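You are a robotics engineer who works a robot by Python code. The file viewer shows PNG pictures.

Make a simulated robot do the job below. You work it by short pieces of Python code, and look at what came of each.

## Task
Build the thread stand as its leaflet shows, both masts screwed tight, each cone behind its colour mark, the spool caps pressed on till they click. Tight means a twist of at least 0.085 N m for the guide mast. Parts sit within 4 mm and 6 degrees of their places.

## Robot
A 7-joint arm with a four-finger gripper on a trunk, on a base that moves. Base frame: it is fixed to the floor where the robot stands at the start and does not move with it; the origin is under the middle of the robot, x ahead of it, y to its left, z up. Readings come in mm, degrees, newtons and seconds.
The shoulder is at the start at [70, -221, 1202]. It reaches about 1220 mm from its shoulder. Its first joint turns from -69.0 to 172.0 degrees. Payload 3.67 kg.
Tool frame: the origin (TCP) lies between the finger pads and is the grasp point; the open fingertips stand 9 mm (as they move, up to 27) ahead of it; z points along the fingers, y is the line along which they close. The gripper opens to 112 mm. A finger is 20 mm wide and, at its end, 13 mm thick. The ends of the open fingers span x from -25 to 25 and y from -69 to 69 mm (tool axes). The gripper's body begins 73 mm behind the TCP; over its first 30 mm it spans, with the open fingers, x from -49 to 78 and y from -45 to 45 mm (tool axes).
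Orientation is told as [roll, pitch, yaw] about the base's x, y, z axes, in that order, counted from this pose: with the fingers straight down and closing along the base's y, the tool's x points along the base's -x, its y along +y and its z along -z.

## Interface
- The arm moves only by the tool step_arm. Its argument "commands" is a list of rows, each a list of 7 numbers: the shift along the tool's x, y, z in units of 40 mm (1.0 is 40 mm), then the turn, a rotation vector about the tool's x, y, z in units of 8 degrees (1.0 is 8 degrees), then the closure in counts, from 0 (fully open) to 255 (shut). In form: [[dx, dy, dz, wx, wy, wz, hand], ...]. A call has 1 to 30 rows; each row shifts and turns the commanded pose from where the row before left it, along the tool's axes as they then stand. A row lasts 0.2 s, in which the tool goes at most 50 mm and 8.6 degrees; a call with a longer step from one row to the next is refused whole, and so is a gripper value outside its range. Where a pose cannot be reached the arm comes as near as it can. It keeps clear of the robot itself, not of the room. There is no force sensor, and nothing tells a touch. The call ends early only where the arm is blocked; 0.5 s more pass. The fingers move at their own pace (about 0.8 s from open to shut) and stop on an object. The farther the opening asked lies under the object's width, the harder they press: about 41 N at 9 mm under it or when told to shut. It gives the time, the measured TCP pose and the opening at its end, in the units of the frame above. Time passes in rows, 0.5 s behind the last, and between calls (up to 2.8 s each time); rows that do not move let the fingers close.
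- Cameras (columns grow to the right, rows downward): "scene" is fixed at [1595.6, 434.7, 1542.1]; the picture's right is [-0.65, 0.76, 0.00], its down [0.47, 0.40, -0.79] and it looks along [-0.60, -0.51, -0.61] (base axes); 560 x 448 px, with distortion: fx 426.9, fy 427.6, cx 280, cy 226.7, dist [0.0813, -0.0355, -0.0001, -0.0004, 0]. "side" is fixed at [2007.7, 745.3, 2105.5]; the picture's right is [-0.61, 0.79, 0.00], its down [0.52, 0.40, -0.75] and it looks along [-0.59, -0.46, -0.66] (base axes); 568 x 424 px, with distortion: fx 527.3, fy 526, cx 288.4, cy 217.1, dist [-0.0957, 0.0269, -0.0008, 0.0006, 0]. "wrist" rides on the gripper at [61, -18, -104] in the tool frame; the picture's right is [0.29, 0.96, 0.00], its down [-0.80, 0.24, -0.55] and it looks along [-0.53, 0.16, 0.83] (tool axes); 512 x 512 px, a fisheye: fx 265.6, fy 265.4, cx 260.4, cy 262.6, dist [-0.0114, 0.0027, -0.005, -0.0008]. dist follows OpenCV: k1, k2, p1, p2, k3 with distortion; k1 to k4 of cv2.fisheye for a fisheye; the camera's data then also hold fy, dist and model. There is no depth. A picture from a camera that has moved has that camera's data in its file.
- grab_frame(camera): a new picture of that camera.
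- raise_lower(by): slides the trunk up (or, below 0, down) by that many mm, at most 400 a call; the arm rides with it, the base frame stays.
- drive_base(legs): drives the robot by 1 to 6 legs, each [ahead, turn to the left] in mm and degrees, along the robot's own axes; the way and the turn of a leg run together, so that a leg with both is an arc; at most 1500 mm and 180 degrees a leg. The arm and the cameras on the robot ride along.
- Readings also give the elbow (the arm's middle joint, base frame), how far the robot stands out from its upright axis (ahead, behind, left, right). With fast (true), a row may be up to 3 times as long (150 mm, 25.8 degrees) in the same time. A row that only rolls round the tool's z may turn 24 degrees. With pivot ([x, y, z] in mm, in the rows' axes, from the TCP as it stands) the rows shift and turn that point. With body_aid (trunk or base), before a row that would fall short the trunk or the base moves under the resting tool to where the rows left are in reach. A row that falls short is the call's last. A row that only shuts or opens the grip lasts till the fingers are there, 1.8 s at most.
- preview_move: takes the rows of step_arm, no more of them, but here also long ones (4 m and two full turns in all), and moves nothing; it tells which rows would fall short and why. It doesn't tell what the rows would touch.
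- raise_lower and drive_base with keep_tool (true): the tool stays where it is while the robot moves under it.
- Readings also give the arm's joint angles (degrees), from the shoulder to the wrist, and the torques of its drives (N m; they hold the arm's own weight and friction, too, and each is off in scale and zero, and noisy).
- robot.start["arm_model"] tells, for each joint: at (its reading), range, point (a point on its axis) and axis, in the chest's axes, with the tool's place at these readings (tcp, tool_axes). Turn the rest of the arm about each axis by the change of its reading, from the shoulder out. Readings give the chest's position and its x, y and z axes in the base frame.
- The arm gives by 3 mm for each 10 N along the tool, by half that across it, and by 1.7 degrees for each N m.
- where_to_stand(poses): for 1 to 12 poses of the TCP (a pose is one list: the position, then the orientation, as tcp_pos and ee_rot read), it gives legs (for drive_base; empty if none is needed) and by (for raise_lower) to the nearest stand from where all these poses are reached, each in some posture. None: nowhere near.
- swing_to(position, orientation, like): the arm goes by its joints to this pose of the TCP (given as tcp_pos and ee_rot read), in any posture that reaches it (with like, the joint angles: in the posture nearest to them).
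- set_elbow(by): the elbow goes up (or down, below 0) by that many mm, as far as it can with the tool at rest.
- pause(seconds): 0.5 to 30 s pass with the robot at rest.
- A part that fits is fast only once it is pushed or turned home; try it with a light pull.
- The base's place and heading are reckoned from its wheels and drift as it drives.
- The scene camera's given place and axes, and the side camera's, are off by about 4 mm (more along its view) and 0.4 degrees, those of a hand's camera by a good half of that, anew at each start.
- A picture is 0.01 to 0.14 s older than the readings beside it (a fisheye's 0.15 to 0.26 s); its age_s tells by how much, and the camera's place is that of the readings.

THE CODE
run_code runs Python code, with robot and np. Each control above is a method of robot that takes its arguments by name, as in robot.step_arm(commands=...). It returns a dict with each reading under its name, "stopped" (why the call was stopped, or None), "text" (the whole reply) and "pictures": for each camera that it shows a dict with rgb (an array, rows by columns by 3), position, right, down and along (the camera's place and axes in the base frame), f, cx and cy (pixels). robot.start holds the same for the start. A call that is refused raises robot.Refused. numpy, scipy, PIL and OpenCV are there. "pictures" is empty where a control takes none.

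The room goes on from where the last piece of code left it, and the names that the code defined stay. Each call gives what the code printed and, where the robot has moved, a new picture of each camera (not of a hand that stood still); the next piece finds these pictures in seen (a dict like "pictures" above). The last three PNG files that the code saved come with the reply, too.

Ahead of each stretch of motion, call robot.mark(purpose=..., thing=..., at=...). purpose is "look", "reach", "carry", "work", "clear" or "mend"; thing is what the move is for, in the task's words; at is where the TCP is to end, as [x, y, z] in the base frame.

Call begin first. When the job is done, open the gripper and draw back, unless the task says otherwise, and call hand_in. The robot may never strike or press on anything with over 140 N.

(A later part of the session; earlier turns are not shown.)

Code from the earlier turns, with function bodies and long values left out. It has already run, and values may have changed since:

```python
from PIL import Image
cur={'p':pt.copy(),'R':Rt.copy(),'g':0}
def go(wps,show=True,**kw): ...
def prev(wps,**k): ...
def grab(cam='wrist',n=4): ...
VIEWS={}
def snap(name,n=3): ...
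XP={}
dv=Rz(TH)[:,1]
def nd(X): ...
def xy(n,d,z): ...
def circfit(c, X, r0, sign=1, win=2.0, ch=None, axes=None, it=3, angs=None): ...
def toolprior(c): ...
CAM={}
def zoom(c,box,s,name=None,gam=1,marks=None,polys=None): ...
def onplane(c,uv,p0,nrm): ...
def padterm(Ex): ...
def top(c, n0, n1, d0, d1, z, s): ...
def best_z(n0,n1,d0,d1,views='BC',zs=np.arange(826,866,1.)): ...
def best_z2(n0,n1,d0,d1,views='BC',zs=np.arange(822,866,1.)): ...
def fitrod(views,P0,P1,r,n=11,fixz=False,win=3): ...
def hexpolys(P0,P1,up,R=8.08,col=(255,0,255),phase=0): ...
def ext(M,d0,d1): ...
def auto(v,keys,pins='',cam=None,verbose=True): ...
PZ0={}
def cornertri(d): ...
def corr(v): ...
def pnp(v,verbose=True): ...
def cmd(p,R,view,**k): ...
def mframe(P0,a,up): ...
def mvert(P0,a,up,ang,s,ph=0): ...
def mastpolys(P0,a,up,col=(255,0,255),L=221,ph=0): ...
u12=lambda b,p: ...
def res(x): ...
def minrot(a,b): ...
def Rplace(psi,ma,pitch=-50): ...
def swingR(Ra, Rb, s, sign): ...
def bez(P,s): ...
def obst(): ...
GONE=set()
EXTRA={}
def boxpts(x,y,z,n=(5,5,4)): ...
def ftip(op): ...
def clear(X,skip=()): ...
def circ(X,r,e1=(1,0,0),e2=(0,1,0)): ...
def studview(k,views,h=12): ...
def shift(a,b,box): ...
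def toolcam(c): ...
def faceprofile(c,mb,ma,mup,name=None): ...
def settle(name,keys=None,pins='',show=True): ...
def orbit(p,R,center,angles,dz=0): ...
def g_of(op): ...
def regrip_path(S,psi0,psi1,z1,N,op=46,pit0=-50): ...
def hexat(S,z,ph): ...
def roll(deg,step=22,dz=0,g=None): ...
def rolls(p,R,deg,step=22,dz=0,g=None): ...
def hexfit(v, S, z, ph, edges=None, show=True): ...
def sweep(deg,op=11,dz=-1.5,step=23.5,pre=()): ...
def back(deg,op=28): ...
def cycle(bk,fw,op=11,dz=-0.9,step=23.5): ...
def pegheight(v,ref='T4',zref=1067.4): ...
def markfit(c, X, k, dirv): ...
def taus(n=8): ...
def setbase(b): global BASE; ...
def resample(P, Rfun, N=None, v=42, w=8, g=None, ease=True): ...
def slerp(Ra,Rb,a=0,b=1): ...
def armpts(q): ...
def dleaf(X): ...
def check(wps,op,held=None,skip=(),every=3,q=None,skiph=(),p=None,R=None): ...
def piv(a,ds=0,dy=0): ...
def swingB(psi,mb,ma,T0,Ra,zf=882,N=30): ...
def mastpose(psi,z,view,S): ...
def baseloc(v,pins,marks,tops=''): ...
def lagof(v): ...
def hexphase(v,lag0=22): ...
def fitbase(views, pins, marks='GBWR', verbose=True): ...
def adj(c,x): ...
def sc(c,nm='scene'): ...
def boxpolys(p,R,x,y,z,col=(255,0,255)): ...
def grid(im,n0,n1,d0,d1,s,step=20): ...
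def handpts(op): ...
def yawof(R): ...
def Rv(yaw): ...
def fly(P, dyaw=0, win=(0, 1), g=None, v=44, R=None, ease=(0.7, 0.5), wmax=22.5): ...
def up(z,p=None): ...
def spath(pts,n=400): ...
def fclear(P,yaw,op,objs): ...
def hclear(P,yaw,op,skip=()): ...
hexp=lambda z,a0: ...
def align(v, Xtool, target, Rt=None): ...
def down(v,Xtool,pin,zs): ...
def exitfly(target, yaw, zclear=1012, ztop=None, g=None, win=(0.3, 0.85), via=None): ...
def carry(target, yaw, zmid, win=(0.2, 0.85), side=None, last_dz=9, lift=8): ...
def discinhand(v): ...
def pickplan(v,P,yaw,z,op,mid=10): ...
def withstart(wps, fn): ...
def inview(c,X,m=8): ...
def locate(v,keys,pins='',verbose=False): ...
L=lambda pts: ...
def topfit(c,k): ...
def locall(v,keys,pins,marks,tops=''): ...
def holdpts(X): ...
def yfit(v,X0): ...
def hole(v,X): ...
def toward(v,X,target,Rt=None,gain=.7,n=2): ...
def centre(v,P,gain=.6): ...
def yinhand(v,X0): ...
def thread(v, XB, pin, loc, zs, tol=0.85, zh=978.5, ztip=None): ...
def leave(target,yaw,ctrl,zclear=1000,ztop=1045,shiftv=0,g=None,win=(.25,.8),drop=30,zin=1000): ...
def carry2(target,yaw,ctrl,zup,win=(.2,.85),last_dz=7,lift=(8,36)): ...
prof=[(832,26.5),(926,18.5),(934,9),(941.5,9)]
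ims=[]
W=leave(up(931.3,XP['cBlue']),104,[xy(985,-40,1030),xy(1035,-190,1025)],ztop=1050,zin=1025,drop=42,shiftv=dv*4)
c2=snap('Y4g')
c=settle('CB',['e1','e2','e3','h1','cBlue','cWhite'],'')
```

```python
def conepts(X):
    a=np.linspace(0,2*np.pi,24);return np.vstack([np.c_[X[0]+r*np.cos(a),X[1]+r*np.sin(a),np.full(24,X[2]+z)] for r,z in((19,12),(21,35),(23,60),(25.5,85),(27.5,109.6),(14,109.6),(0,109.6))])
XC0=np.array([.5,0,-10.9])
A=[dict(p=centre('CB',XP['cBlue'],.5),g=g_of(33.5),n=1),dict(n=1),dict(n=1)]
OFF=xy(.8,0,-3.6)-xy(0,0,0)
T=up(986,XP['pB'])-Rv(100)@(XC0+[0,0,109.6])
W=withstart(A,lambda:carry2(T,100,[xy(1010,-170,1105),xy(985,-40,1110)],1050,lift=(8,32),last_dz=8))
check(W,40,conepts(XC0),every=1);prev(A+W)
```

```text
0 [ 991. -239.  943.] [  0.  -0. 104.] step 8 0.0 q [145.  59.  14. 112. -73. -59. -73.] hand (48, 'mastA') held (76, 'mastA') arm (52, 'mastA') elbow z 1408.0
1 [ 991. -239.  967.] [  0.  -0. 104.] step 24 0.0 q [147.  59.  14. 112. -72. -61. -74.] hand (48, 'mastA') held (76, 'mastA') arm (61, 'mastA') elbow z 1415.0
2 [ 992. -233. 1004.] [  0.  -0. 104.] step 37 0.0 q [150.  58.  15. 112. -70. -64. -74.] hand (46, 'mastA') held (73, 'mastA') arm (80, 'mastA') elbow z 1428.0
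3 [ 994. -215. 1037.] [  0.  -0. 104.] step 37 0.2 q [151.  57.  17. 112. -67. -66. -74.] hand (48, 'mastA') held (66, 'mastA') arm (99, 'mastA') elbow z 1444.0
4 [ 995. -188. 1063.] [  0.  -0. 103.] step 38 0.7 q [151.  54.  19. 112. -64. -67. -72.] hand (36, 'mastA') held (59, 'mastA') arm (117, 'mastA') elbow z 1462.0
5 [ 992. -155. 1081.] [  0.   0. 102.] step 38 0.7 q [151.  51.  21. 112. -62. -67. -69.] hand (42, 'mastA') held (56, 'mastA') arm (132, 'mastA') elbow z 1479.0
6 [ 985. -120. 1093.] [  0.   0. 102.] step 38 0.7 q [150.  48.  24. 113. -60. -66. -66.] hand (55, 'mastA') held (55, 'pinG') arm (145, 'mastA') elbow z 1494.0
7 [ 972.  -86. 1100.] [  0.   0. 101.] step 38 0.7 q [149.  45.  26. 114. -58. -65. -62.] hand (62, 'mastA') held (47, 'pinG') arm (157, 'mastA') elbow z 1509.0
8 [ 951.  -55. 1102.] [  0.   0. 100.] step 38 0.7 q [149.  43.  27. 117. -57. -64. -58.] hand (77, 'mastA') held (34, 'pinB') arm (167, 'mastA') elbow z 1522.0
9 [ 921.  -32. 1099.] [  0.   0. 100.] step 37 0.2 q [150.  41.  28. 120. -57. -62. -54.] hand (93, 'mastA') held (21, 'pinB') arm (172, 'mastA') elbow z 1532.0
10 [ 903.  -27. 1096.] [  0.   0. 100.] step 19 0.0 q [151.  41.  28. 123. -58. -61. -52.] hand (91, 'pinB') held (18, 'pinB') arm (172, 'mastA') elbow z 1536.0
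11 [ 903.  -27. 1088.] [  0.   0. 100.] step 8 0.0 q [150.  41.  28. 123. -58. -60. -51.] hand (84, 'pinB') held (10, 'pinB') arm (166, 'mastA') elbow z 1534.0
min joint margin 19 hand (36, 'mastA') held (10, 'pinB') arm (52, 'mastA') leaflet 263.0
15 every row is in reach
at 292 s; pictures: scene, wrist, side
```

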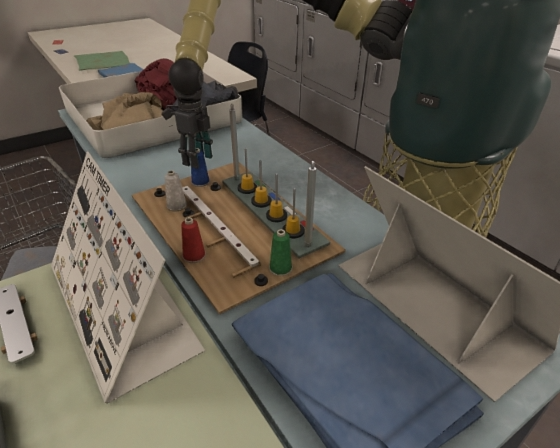

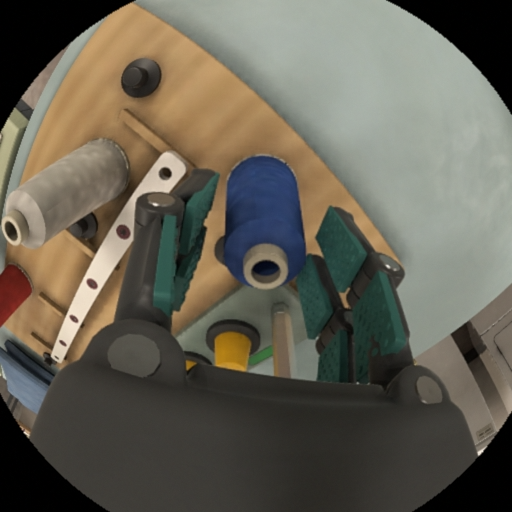

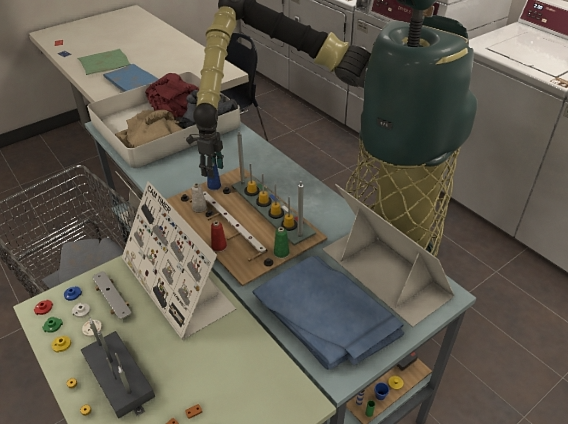

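```python
robot.mark(purpose='carry',thing='blue cone',at=[float(x) for x in up(949,XP['pB'])])
go(A+W)
settle('CBc',show=False)
PZ0.update({k:892 for k in 'GBWR'})
c=locall('CBc',['e1','e2','e3','e4','h2','h1','cGreen','cRed','cWhite'],'G','G','G')
def cinhand(v,X0):
    tc=toolcam(VIEWS[v]);X=np.array(X0,float)
    for it in range(2):
        Xo,ro,eo=circfit(tc,X,9,-1,1.6,(1,0,0),angs=np.r_[130:231:5,60:120:6,240:300:6])
        Xi,ri,ei=circfit(tc,Xo,5.6,1,1.2,(0,0,1) if False else None,angs=np.r_[0:360:7.5])
        X=Xo
    Xf,rf,ef=circfit(tc,X+[0,0,109.6],27.5,0,3,None,angs=np.r_[-50:81:5])
    print(v,'top',Xo,round(ro,2),round(eo,2),'inner',Xi,round(ri,2),'foot',Xf,round(rf,2),round(ef,2),'foot edge - top',round(Xf[0]+rf-X[0],2));return Xo,Xf
cinhand('CB',[.5,1.2,-10.9]);XT,XF=cinhand('CBc',XC0)
print('top',nd(hole('CBc',XT)),'bottom',nd(hole('CBc',XT+[0,0,109.6])),'pin',nd(XP['pB']))
zoom(c,(0,0,512,512),2,'w.png',gam=.8,polys=[(np.array([XP['b'+k],XP['p'+k]]),(255,0,255)) for k in 'G'])
tc=toolcam(VIEWS['CBc']);zoom(tc,(200,140,330,300),6,'w2.png',gam=.8,polys=[(circ(XT,9),(255,0,255)),(circ(XT+[0,0,12],18.3),(255,0,255)),(circ(XT+[0,0,109.6],27.5),(0,255,255))])
```

```text
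t 295.9 tcp [868.8, -253.5, 1084.4] rot [0.3, 0.1, 100.1] open 39.9 stop None 
  q [150.0, 41.0, 27.2, 123.0, -58.5, -59.6, -51.2] tau [29.73, -16.13, 14.6, -8.51, 0.15, -0.18, 0.02] chest [268.4, -0.5, 1200.3]
  err [ 1.1 -0.4 -3.9] [-0.1 -0.1  0.1] rows 15
CBc cam in tool [  61.   -17.9 -103.6] [0.16, 0.03, -0.08]
CBc true [ 903.3  -27.3 1084.8] [0.29, 0.13, 100.23] dpose [-0.87, 0.47, 0.19, 0.04, 0.03, 0.09] sd [0.36, 0.42, 0.36, 0.08, 0.08, 0.05] true-cmd [-0.2 -0.4 -3.5] 
   {'e1': (-0.1, 0.0), 'e2': (0.0, 0.0), 'e3': (0.0, 0.0), 'e4': (0.1, -0.0), 'h2': (0.0, 0.0), 'cGreen': (0.0, 0.1), 'cRed': (-0.2, -0.1)}
CBc true [ 903.3  -27.2 1084.7] [0.3, 0.16, 100.23] dpose [-0.78, 0.62, 0.14, 0.01, 0.04, 0.09] sd [0.33, 0.2, 0.35, 0.05, 0.08, 0.03] true-cmd [-0.2 -0.2 -3.6] 
   {'e1': (-0.0, 0.0), 'e2': (0.1, 0.0), 'e3': (0.0, 0.0), 'e4': (0.1, -0.0), 'h2': (0.0, 0.1), 'cGreen': (0.0, 0.2), 'cRed': (-0.2, -0.1), 'mG': (0.3, -0.7), 'pG': (-0.4, -0.2), 'LG': 0.02}
CB top [  0.7   1.2 -10.9] 9.1 0.05 inner [  0.5   1.3 -10.9] 5.9 foot [-1.   0.9 98.7] 27.68 0.06 foot edge - top 26.01
CBc top [  0.9  -0.7 -10.9] 9.05 0.09 inner [  0.5  -0.6 -10.9] 5.86 foot [-1.8  0.2 98.7] 28.49 0.24 foot edge - top 25.84
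top [ 904.4  -27.6 1095.6] bottom [904.  -28.1 986.1] pin [904.5 -27.4 976.4]
at 296 s; pictures: scene, wrist, side, w.png, w2.png
```

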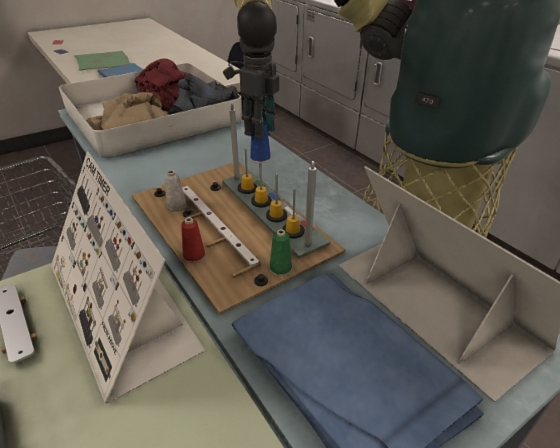

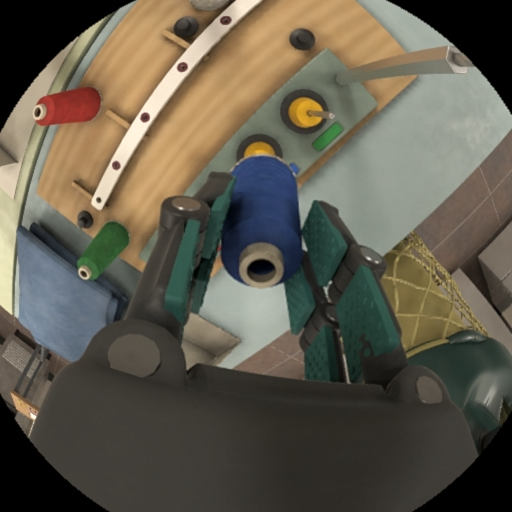

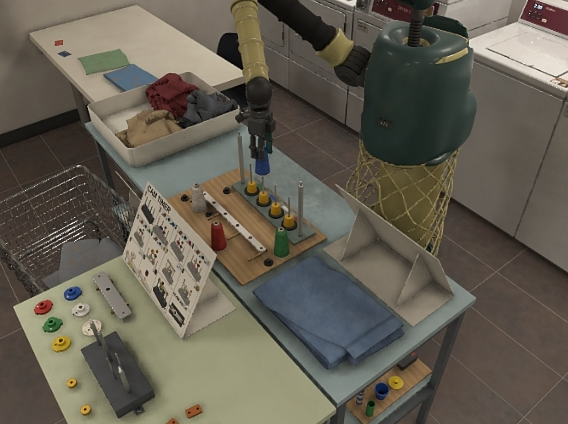

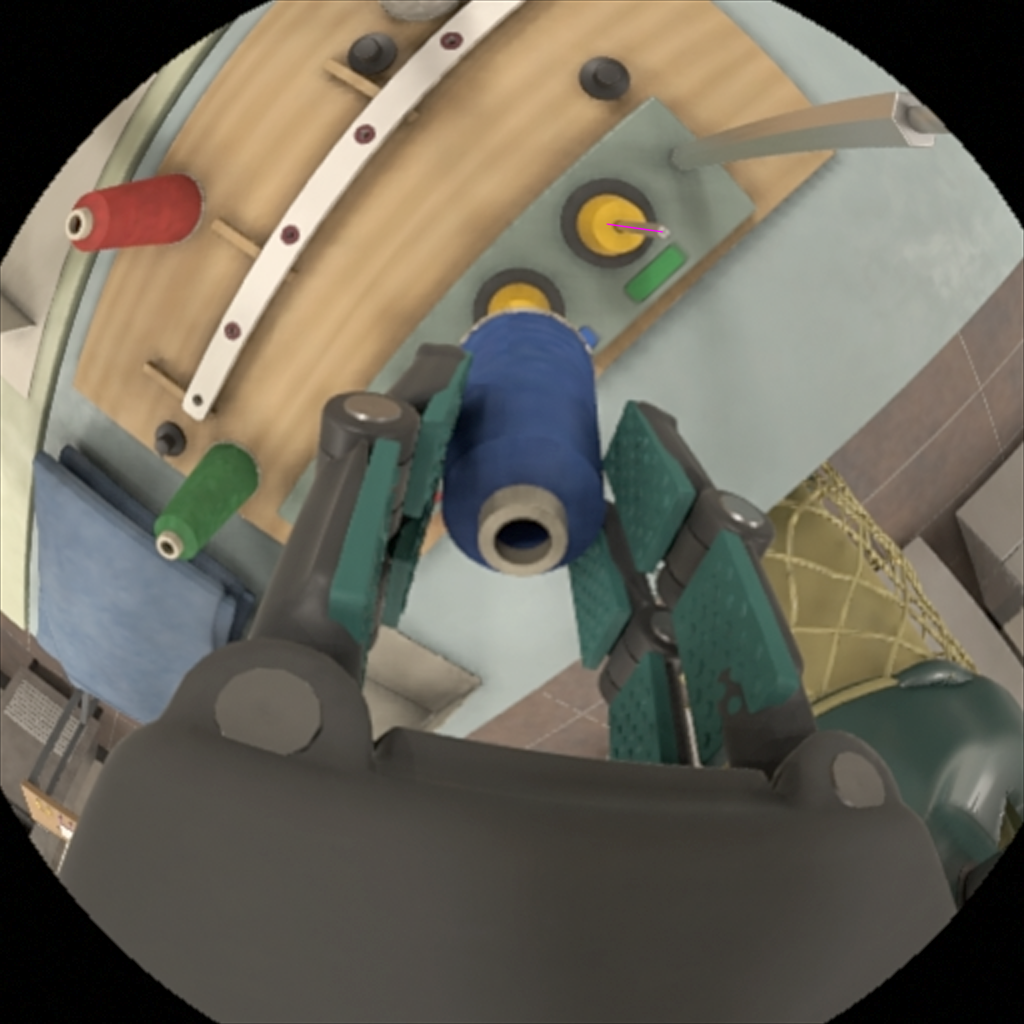

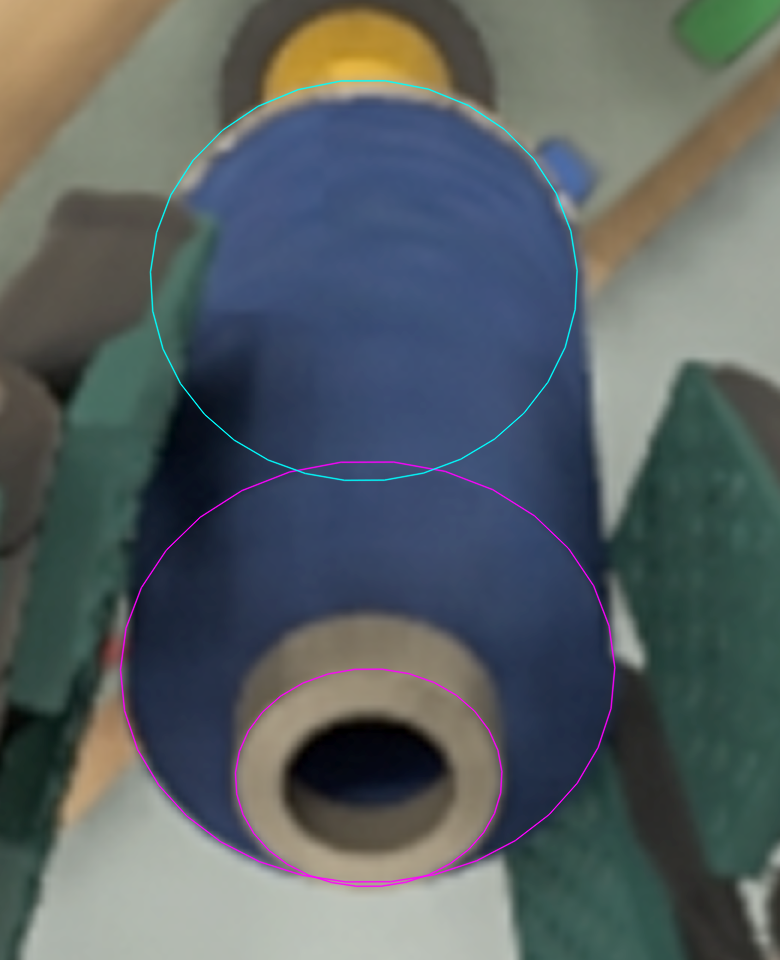

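```python
XM=np.array([.7,-.5,-10.9+109.6])
W=down('CBc',XM,XP['pB'],[972,945,912,888,875,864,855])
go(W)
settle('CBe',show=False)
c=locall('CBe',['e1','e2','e3','e4','h2','h1'],'G','G','')
XT,XF=cinhand('CBe',XT);print('top',nd(hole('CBe',XT)))
zoom(c,(0,0,512,512),2,'w.png',gam=.8)
```

```text
t 298.2 tcp [868.5, -253.6, 953.3] rot [-0.1, -0.1, 100.1] open 39.9 stop None 
  q [138.8, 38.3, 23.3, 124.5, -70.2, -47.0, -44.0] tau [32.87, -14.34, 13.83, -4.87, 0.05, 0.0, 0.0] chest [268.1, -0.6, 1200.7]
  err [ 0.3 -0.6 -4. ] [-0.  -0.2  0.1] rows 7
CBe cam in tool [  59.8  -17.5 -103.8] [-0.02, 0.03, -0.09]
CBe true [903.4 -26.5 954.6] [-0.15, -0.13, 100.23] dpose [0.01, 0.42, 1.1, 0.03, -0.04, 0.09] sd [0.24, 0.3, 0.42, 0.09, 0.1, 0.07] true-cmd [-0.5  0.2 -2.7] 
   {'e2': (-0.0, 0.0), 'e3': (-0.0, -0.1), 'e4': (0.0, 0.0), 'h2': (0.0, 0.1)}
CBe true [903.4 -26.5 954.2] [-0.23, -0.12, 100.24] dpose [-0.02, 0.45, 0.73, 0.03, -0.11, 0.09] sd [0.24, 0.1, 0.38, 0.05, 0.1, 0.03] true-cmd [-0.6  0.2 -3. ] 
   {'e2': (0.0, -0.1), 'e3': (-0.0, -0.1), 'e4': (0.0, 0.1), 'h2': (0.0, 0.2), 'mG': (-0.4, -0.7), 'LG': 0.01}
CBe top [  0.7  -0.7 -10.9] 9.01 0.06 inner [  0.5  -0.6 -10.9] 5.94 foot [-0.5 -0.4 98.7] 28.47 0.27 foot edge - top 27.22
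top [904.2 -26.9 965.1]
at 299 s; pictures: scene, wrist, side, w.png
```

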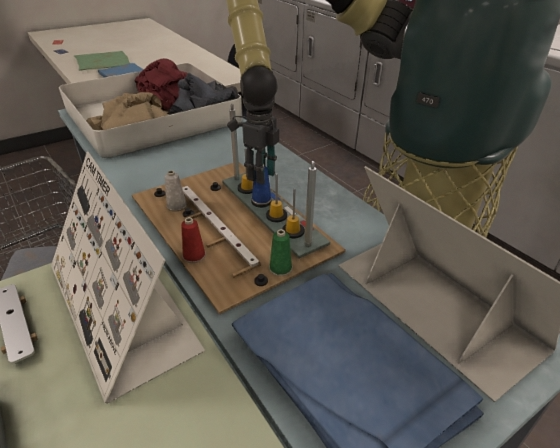

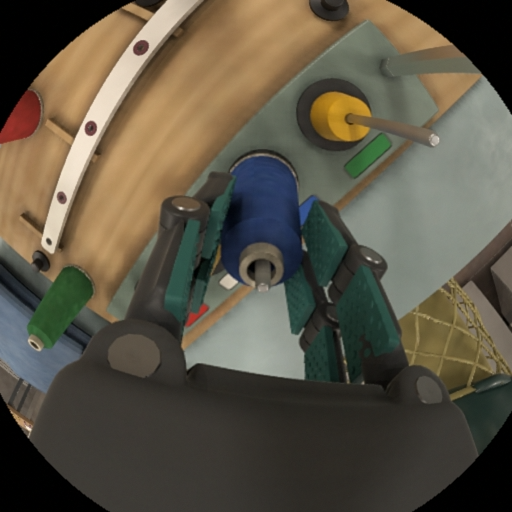

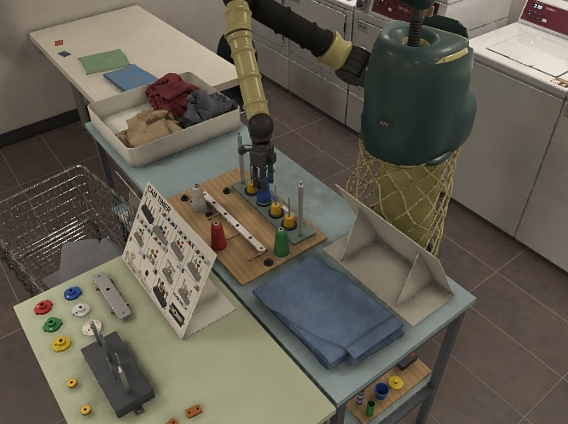

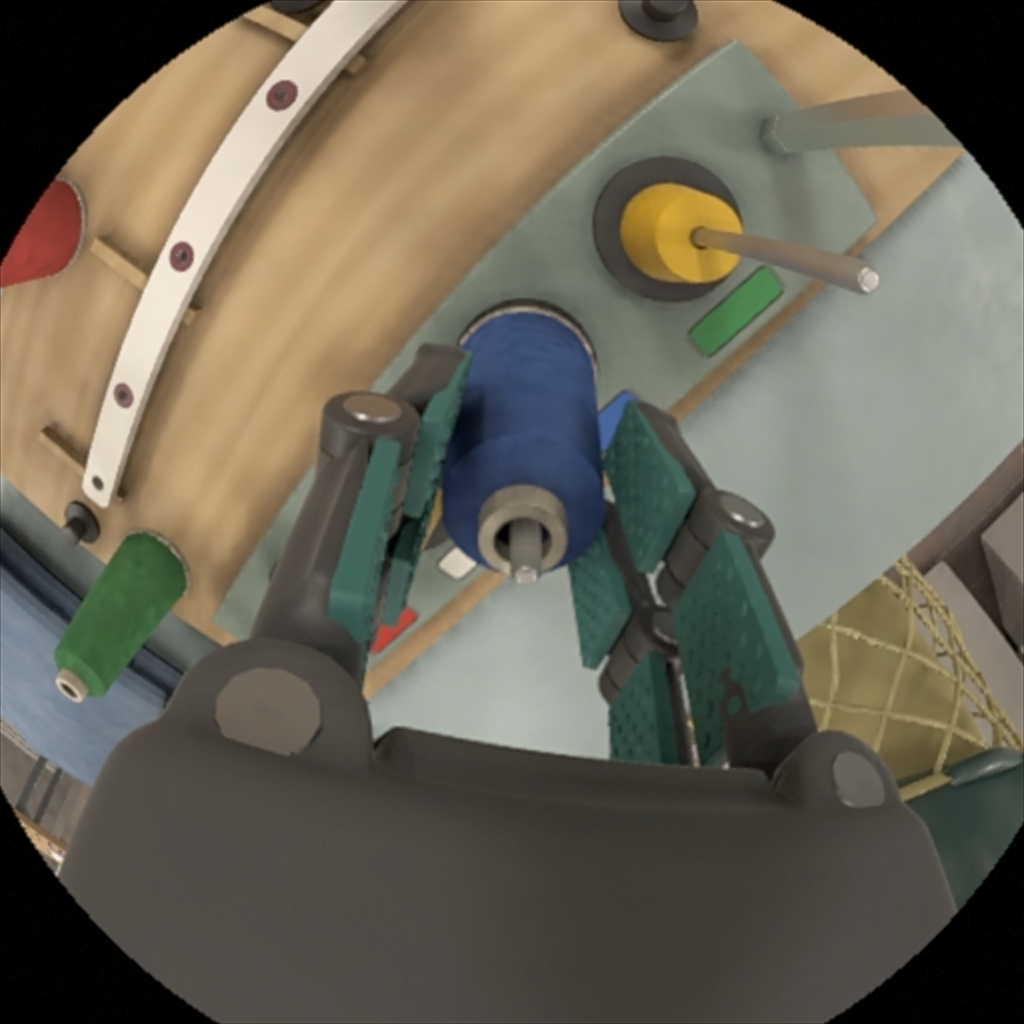

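```python
go([dict(p=up(cur['p'][2]-5),n=1)],show=False)
robot.mark(purpose='clear',thing='blue cone',at=[float(x) for x in up(1010)])
go([dict(g=g_of(56)),dict(n=1)])
snap('CBg')
c=locall('CBg',['e1','e2','e3','e4','h2','h1'],'G','G','')
def conetop(v,pin,z0=959.6):
    # height and place of a cone's tube from its size in the picture
    c=CAM[v];X=up(z0,pin);cp=c['position']
    for it in range(3):
        Xo,ro,eo=circfit(c,X,9,-1,1.6,(1,0,0),angs=np.r_[0:360:7.5]);X=cp+(Xo-cp)*9.05/ro
    return X,eo
X,e=conetop('CBg',XP['pB']);print(nd(X),e,nd(XP['pB']))
zoom(c,(200,140,330,320),6,'w.png',gam=.8,polys=[(circ(up(959.6,XP['pB']),9),(255,0,255)),(circ(XP['pB'],2.2),(255,0,255)),(circ(up(850,XP['pB']),27.5),(0,255,255))])
```

```text
t 300.0 tcp [868.0, -251.7, 949.3] rot [-0.2, -0.1, 100.1] open 54.9 stop None 
  q [138.3, 38.1, 23.1, 124.4, -70.7, -46.3, -43.8] tau [33.71, -12.87, 13.56, -4.27, 0.07, -0.17, -0.04] chest [266.7, -0.7, 1202.6]
  err [-0.2  1.3 -3. ] [ 0.  -0.3  0.1] rows 2
CBg cam in tool [  61.4  -19.  -104. ] [-0.03, 0.09, -0.12]
CBg true [904.1 -26.3 949.6] [-0.22, -0.12, 100.2] dpose [0.08, -0.6, 0.3, 0.01, -0.02, 0.02] sd [0.23, 0.28, 0.38, 0.08, 0.09, 0.06] true-cmd [ 0.1  0.5 -2.6] 
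   {'e2': (-0.0, 0.0), 'e3': (0.0, -0.1), 'e4': (0.0, 0.0), 'h2': (0.0, 0.2)}
CBg true [904.2 -26.5 949.2] [-0.29, -0.17, 100.26] dpose [0.16, -0.84, -0.15, 0.07, -0.08, 0.08] sd [0.22, 0.09, 0.35, 0.06, 0.09, 0.03] true-cmd [ 0.3  0.3 -3.1] 
   {'e2': (0.1, -0.0), 'e3': (-0.0, -0.1), 'e4': (-0.0, 0.1), 'h2': (-0.0, 0.2), 'mG': (-0.6, -0.7), 'LG': -0.01}
[905.4 -28.1 958.5] 0.07960518081035238 [904.5 -27.4 976.4]
at 300 s; pictures: scene, wrist, side, w.png
```

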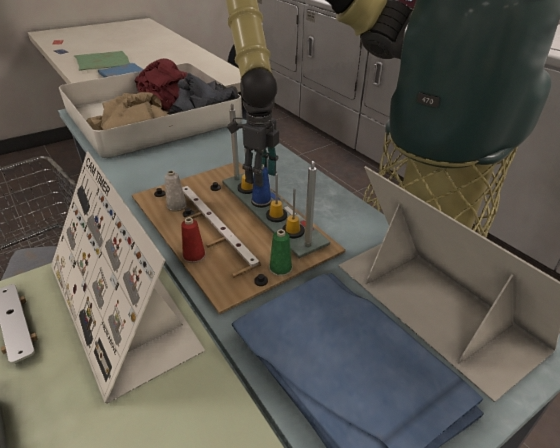

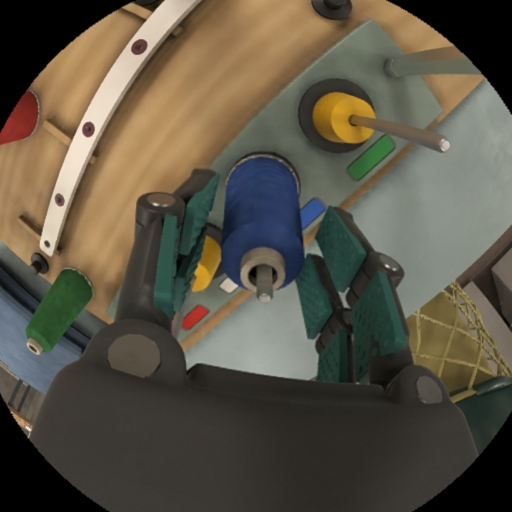

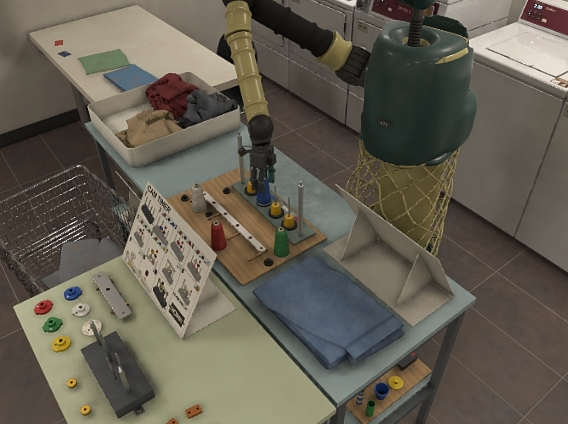

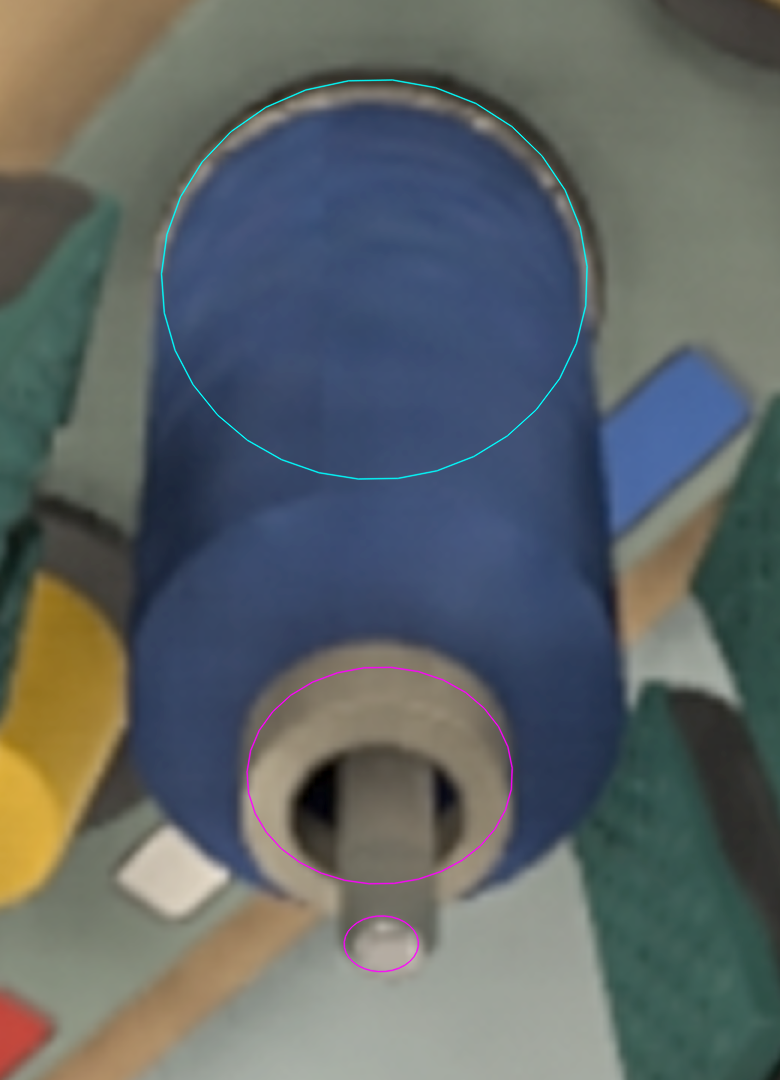

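```python
for z0 in(962,964,966):
    X,e=conetop('CBg',XP['pB'],z0);print(z0,nd(X),round(e,2))
def conetop2(v,pin,z0):
    c=CAM[v];X=up(z0,pin);cp=c['position']
    for it in range(3):
        Xo,ro,eo=circfit(c,X,9,-1,1.4,(1,0,0),angs=np.r_[0:360:7.5]);X=Xo
    return Xo,ro,eo
tc=toolcam(VIEWS['CBg'])
for z in(-11,-14,-16):
    print(z,circfit(tc,np.array([.5,-.3,z]),9,-1,1.6,(1,0,0),angs=np.r_[60:150:6,210:300:6]),circfit(tc,np.array([.5,-.3,z]),5.8,1,1.2,None,angs=np.r_[60:150:6,210:300:6]))
s_=grab('scene',4);cs=sc(s_)
zoom(cs,(235,150,295,220),14,'s.png',gam=.7,polys=[(circ(up(959.6,XP['pB']),9),(255,0,255)),(circ(up(850,XP['pB']),27.5),(0,255,255)),(circ(up(850,XP['pW']),29),(0,255,255))])
import os;print([f for f in os.listdir('.') if f.endswith('.png')])
zoom(VIEWS['L2'],(0,0,512,512),2,'w.png')
```

```text
962 [904.2 -26.8 962.4] 0.13
964 [904.2 -26.8 962.4] 0.13
966 [904.2 -26.8 962.4] 0.13
-11 (array([ -1.6,   0.6, -11. ]), np.float64(9.231932612955688), np.float64(0.05135986708783212)) (array([ -1.9,   0.7, -11. ]), np.float64(6.034031742520619), np.float64(0.03775597305008957))
-14 (array([  0.5,  -0.1, -14. ]), np.float64(8.916997949403802), np.float64(0.05105479705378998)) (array([  0.2,   0. , -14. ]), np.float64(5.828330652210838), np.float64(0.03820084251021043))
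-16 (array([  1.9,  -0.5, -16. ]), np.float64(8.706714555395607), np.float64(0.048901347940921144)) (array([  1.6,  -0.4, -16. ]), np.float64(5.690774972555801), np.float64(0.038247811711273366))
scene frame std 0.6038627 pos [array([1595.6,  434.7, 1542.1]), array([1595.6,  434.7, 1542.1])]
['w2.png', 'a.png', 'c.png', 's.png', 'w.png', 'b.png']
at 300 s; pictures: s.png, w.png
```

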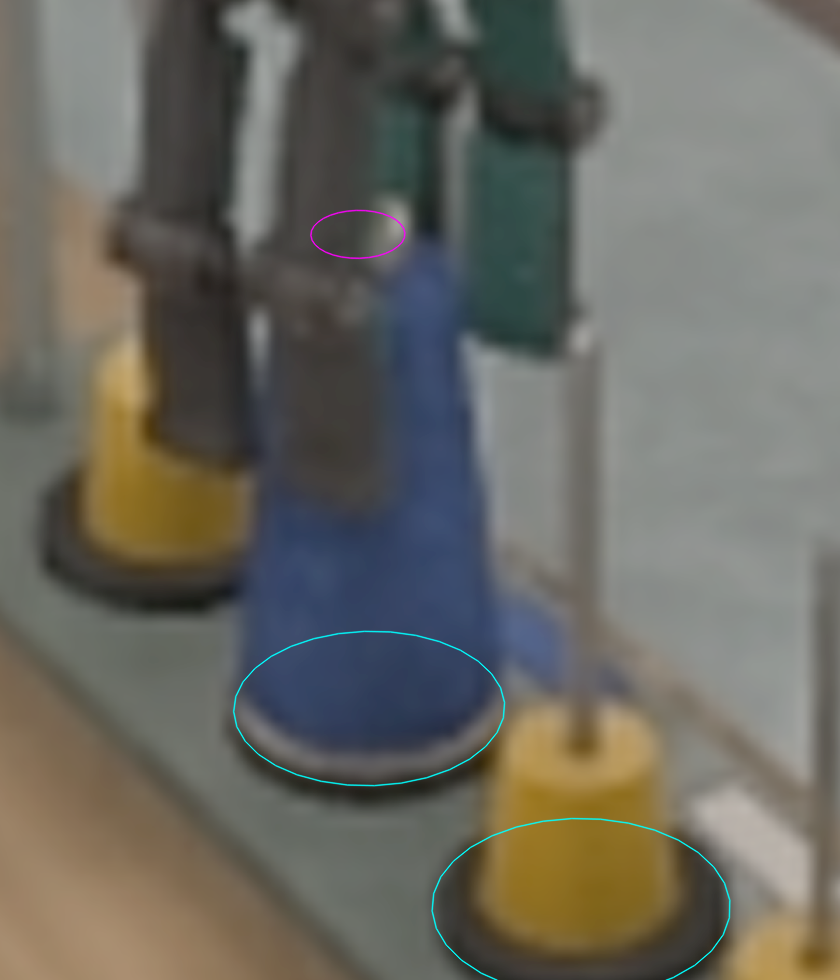

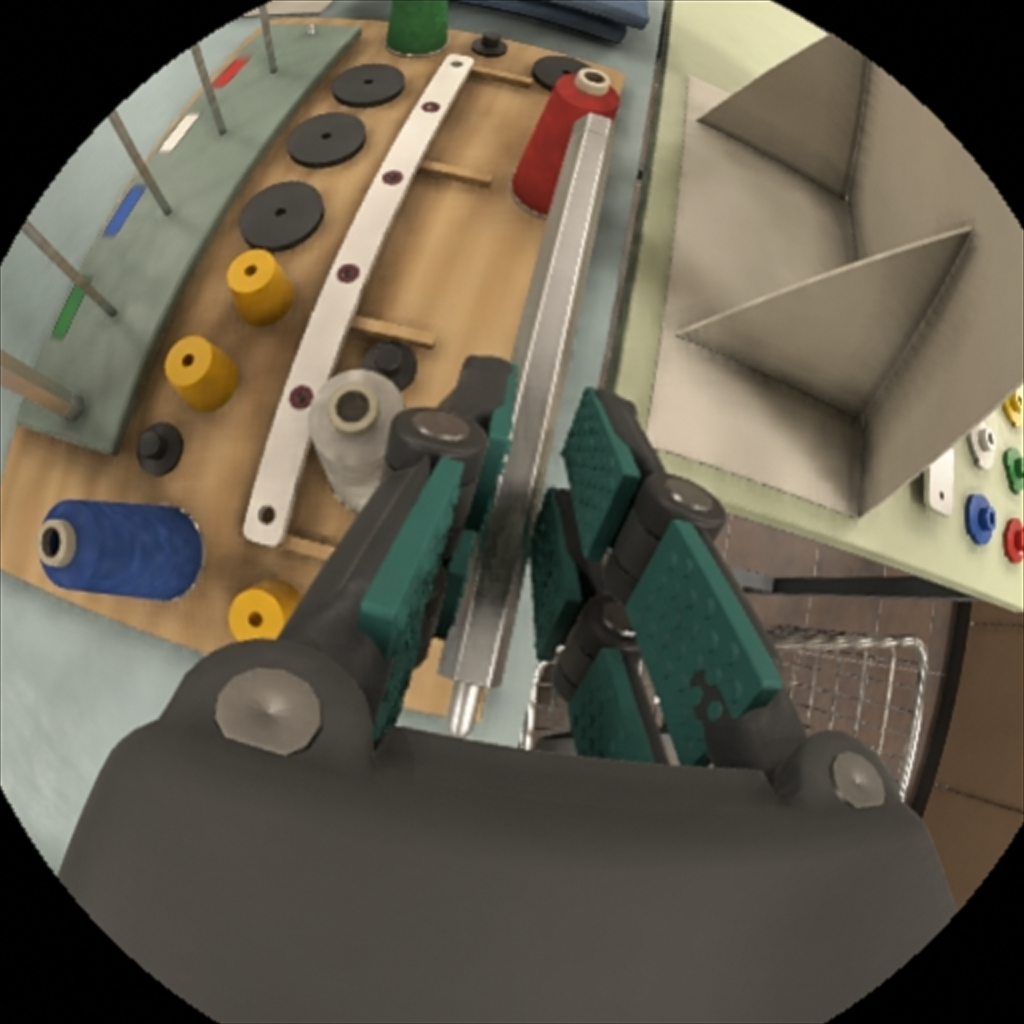

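```python
EXTRA['coneB']=(*XP['pB'][:2],21,963)
GONE.add('cWhite')
OFF=xy(.2,-.5,-3.6)-xy(0,0,0)
W=leave(up(931,XP['cWhite']),96,[xy(1000,-70,1030)],zclear=1005,ztop=1045,zin=1025,drop=42)
check(W,55,every=2,skip=('coneB',))
robot.mark(purpose='reach',thing='white cone',at=[float(x) for x in up(931,XP['cWhite'])])
go(W)
c=settle('CW',['e1','e2','e3','h1','cWhite'],'')
print(c['TR'].T@(XP['cWhite']-c['Tp']))
zoom(c,(0,0,512,512),2,'w.png',gam=.8)
```

```text
0 [904. -27. 973.] [  0.  -0. 100.] step 21 0.0 q [140.  39.  24. 124. -68. -49. -45.] hand (24, 'pinB') held (999, '') arm (92, 'mastA') elbow z 1501.0
2 [ 924.  -37. 1026.] [  0.  -0. 100.] step 31 0.0 q [144.  41.  25. 122. -63. -55. -51.] hand (24, 'pinB') held (999, '') arm (114, 'mastA') elbow z 1511.0
4 [ 995.  -80. 1028.] [ 0. -0. 99.] step 42 1.1 q [142.  44.  25. 112. -62. -58. -59.] hand (57, 'pinG') held (999, '') arm (112, 'mastA') elbow z 1488.0
6 [1062. -128. 1015.] [ 0. -0. 96.] step 42 1.1 q [138.  45.  24. 103. -61. -60. -66.] hand (108, 'mastA') held (999, '') arm (132, 'mastA') elbow z 1461.0
8 [1104. -162.  977.] [ 0. -0. 96.] step 28 0.0 q [133.  46.  25.  96. -61. -59. -71.] hand (139, 'mastA') held (999, '') arm (148, 'mastA') elbow z 1431.0
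10 [1104. -162.  935.] [ 0. -0. 96.] step 13 0.0 q [129.  45.  24.  96. -62. -56. -70.] hand (139, 'mastA') held (999, '') arm (128, 'mastA') elbow z 1414.0
min joint margin 20 hand (24, 'pinB') held (999, '') arm (92, 'mastA') leaflet 254.0
t 302.7 tcp [1026.5, -434.5, 932.1] rot [-0.1, 0.0, 95.9] open 54.9 stop None 
  q [129.4, 45.6, 23.8, 96.5, -62.3, -55.2, -69.8] tau [38.36, -16.7, 15.92, -7.05, 0.15, -0.05, -0.1] chest [266.5, -0.9, 1202.2]
  err [-1.  -0.7 -2.5] [-0.1 -0.2 -0.1] rows 11
t 303.2 tcp [1026.6, -434.5, 932.1] rot [-0.1, 0.0, 95.9] open 54.9 stop None 
  q [129.4, 45.6, 23.8, 96.5, -62.3, -55.1, -69.7] tau [37.97, -16.59, 15.95, -6.21, 0.1, 0.03, 0.08] chest [268.0, -0.9, 1202.1]
CW cam in tool [  60.1  -18.1 -103.6] [0.06, 0.12, -0.26]
CW true [1101.9 -161.5  931.6] [-0.03, -0.01, 96.15] dpose [-0.44, 1.11, -0.24, 0.02, 0.1, 0.11] sd [0.12, 0.18, 0.28, 0.05, 0.08, 0.05] true-cmd [-1.6  0.2 -3. ] 
   {'e2': (0.1, 0.0), 'e3': (0.0, 0.0), 'h1': (-0.0, 0.1), 'cWhite': (-0.1, -0.0)}
[ 1.3 -1.5 -9.9]
at 303 s; pictures: scene, wrist, side, w.png
```

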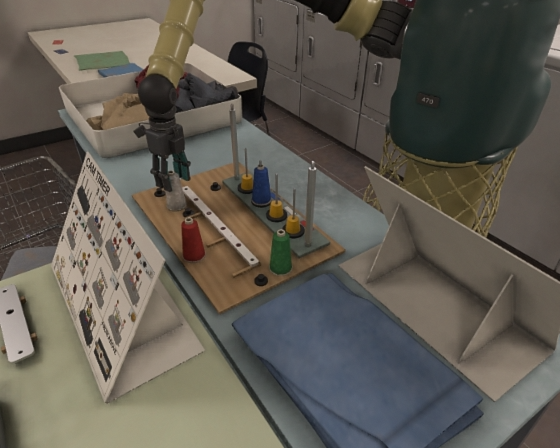

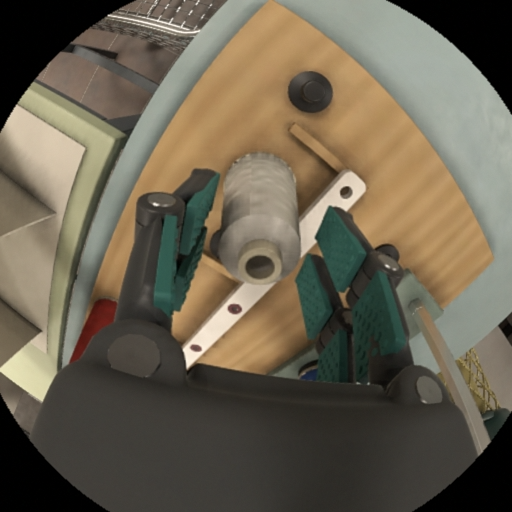

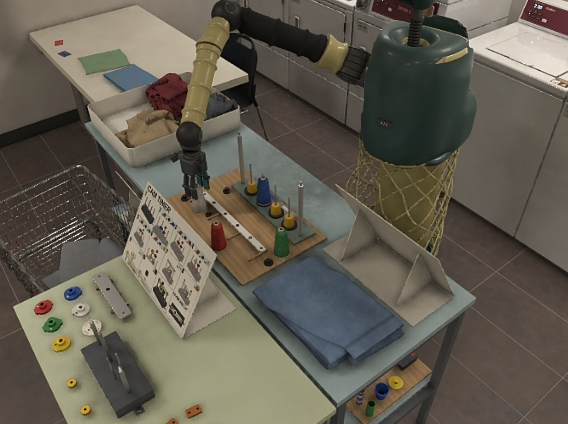

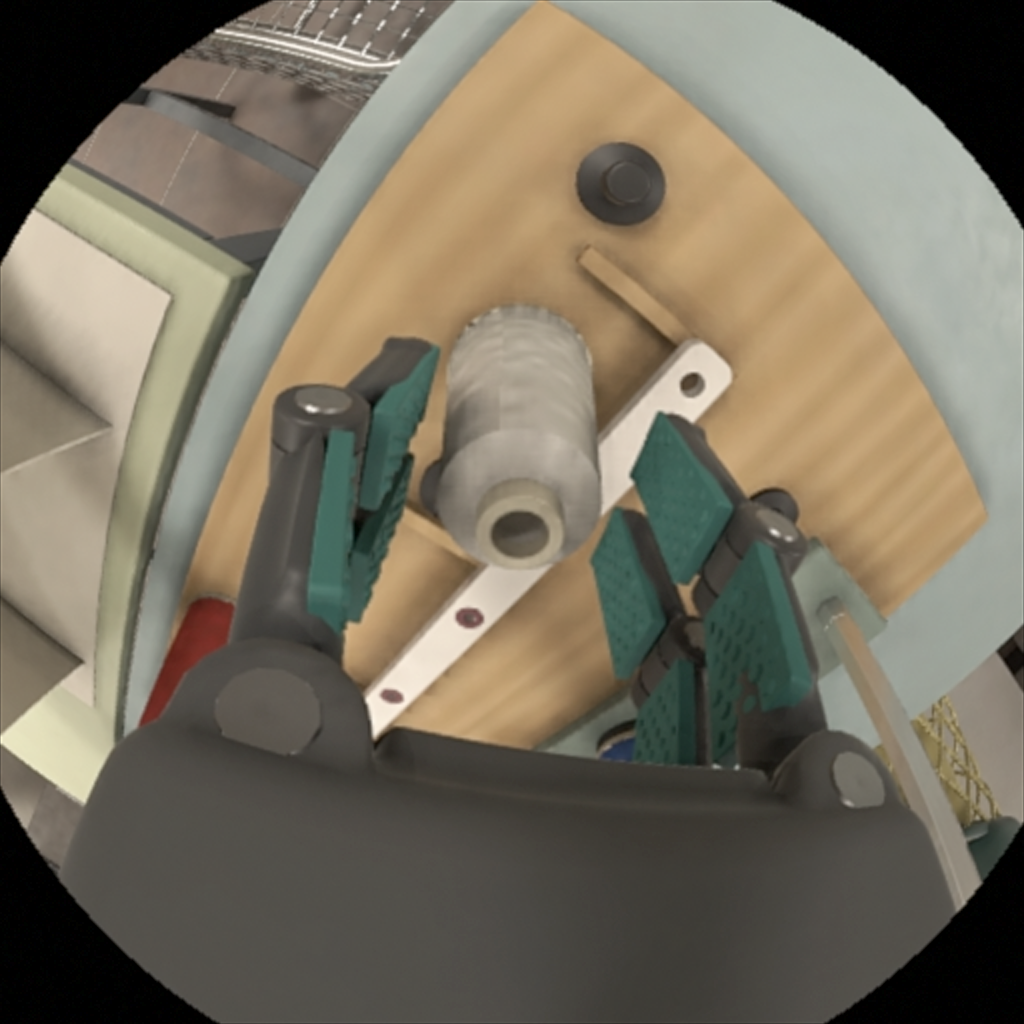

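```python
XC0=np.array([.4,-.3,-9.9])
A=[dict(p=centre('CW',XP['cWhite'],.75),g=g_of(33.5),n=1),dict(n=1),dict(n=1)]
OFF=xy(.6,0,-3.6)-xy(0,0,0)
T=up(986,XP['pW'])-Rv(86)@(XC0+[0,0,109.6])
W=withstart(A,lambda:carry2(T,86,[xy(1060,-90,1110),xy(975,35,1110)],1060,lift=(8,32),last_dz=8))
check(W,40,conepts(XC0),every=0)
robot.mark(purpose='carry',thing='white cone',at=[float(x) for x in up(952,XP['pW'])])
go(A+W)
settle('CWc',show=False)
c=locall('CWc',['e1','e2','e3','e4','h2','h1','cGreen','cRed'],'G','GB','')
XT,XF=cinhand('CWc',XC0)
print('top',nd(hole('CWc',XT)),'bottom',nd(hole('CWc',XT+[0,0,109.6])),'pin',nd(XP['pW']))
zoom(c,(0,0,512,512),2,'w.png',gam=.8,polys=[(circ(XP['p'+k],2.2),(255,0,255)) for k in 'GB'])
tc=toolcam(VIEWS['CWc']);zoom(tc,(200,140,330,300),6,'w2.png',gam=.8,polys=[(circ(XT,9),(255,0,255)),(circ(XT+[0,0,12],18.3),(255,0,255)),(circ(XT+[0,0,109.6],27.5),(0,255,255))])
```

```text
min joint margin 23 hand (85, 'pinW') held (10, 'pinW') arm (134, 'mastA') leaflet 193.0
t 307.5 tcp [890.8, -177.9, 1084.9] rot [0.0, -0.2, 85.9] open 39.7 stop None 
  q [146.8, 31.4, 30.8, 120.0, -52.7, -55.0, -34.9] tau [32.2, -9.65, 13.55, -9.48, 0.13, -0.04, -0.13] chest [267.6, -0.5, 1200.0]
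  err [ 0.8 -1.6 -4.4] [ 0.1 -0.1 -0.1] rows 16
CWc cam in tool [  60.4  -18.  -104.3] [0.09, 0.07, -0.07]
CWc true [ 905.7   52.1 1086.2] [-0.01, -0.19, 86.05] dpose [-0.71, 0.69, 0.97, 0.03, -0.01, 0.1] sd [0.37, 0.45, 0.39, 0.08, 0.09, 0.06] true-cmd [-0.  -0.8 -3.1] 
   {'e2': (-0.0, -0.0), 'e3': (-0.0, -0.0), 'e4': (0.1, 0.1), 'h2': (0.0, 0.1), 'cGreen': (0.1, 0.1), 'cRed': (-0.1, -0.1)}
CWc true [ 906.    51.8 1086.1] [0.03, -0.24, 86.12] dpose [-0.51, 0.3, 0.94, 0.08, 0.03, 0.17] sd [0.33, 0.33, 0.35, 0.07, 0.07, 0.04] true-cmd [ 0.3 -1.1 -3.2] 
   {'e2': (0.1, -0.0), 'e3': (0.0, -0.0), 'e4': (0.0, 0.1), 'h2': (-0.0, 0.1), 'cGreen': (0.1, 0.1), 'cRed': (-0.1, -0.1), 'mG': (-0.1, -0.4), 'mB': (-0.1, 2.4), 'LG': -0.04}
CWc top [-0.3 -0.2 -9.9] 9.01 0.36 inner [ 0.3 -0.2 -9.9] 5.89 foot [ 1.3 -0.2 99.7] 27.39 0.24 foot edge - top 28.96
top [ 906.2   52.1 1096. ] bottom [906.   52.5 986.4] pin [906.7  52.6 976.4]
at 308 s; pictures: scene, wrist, side, w.png, w2.png
```

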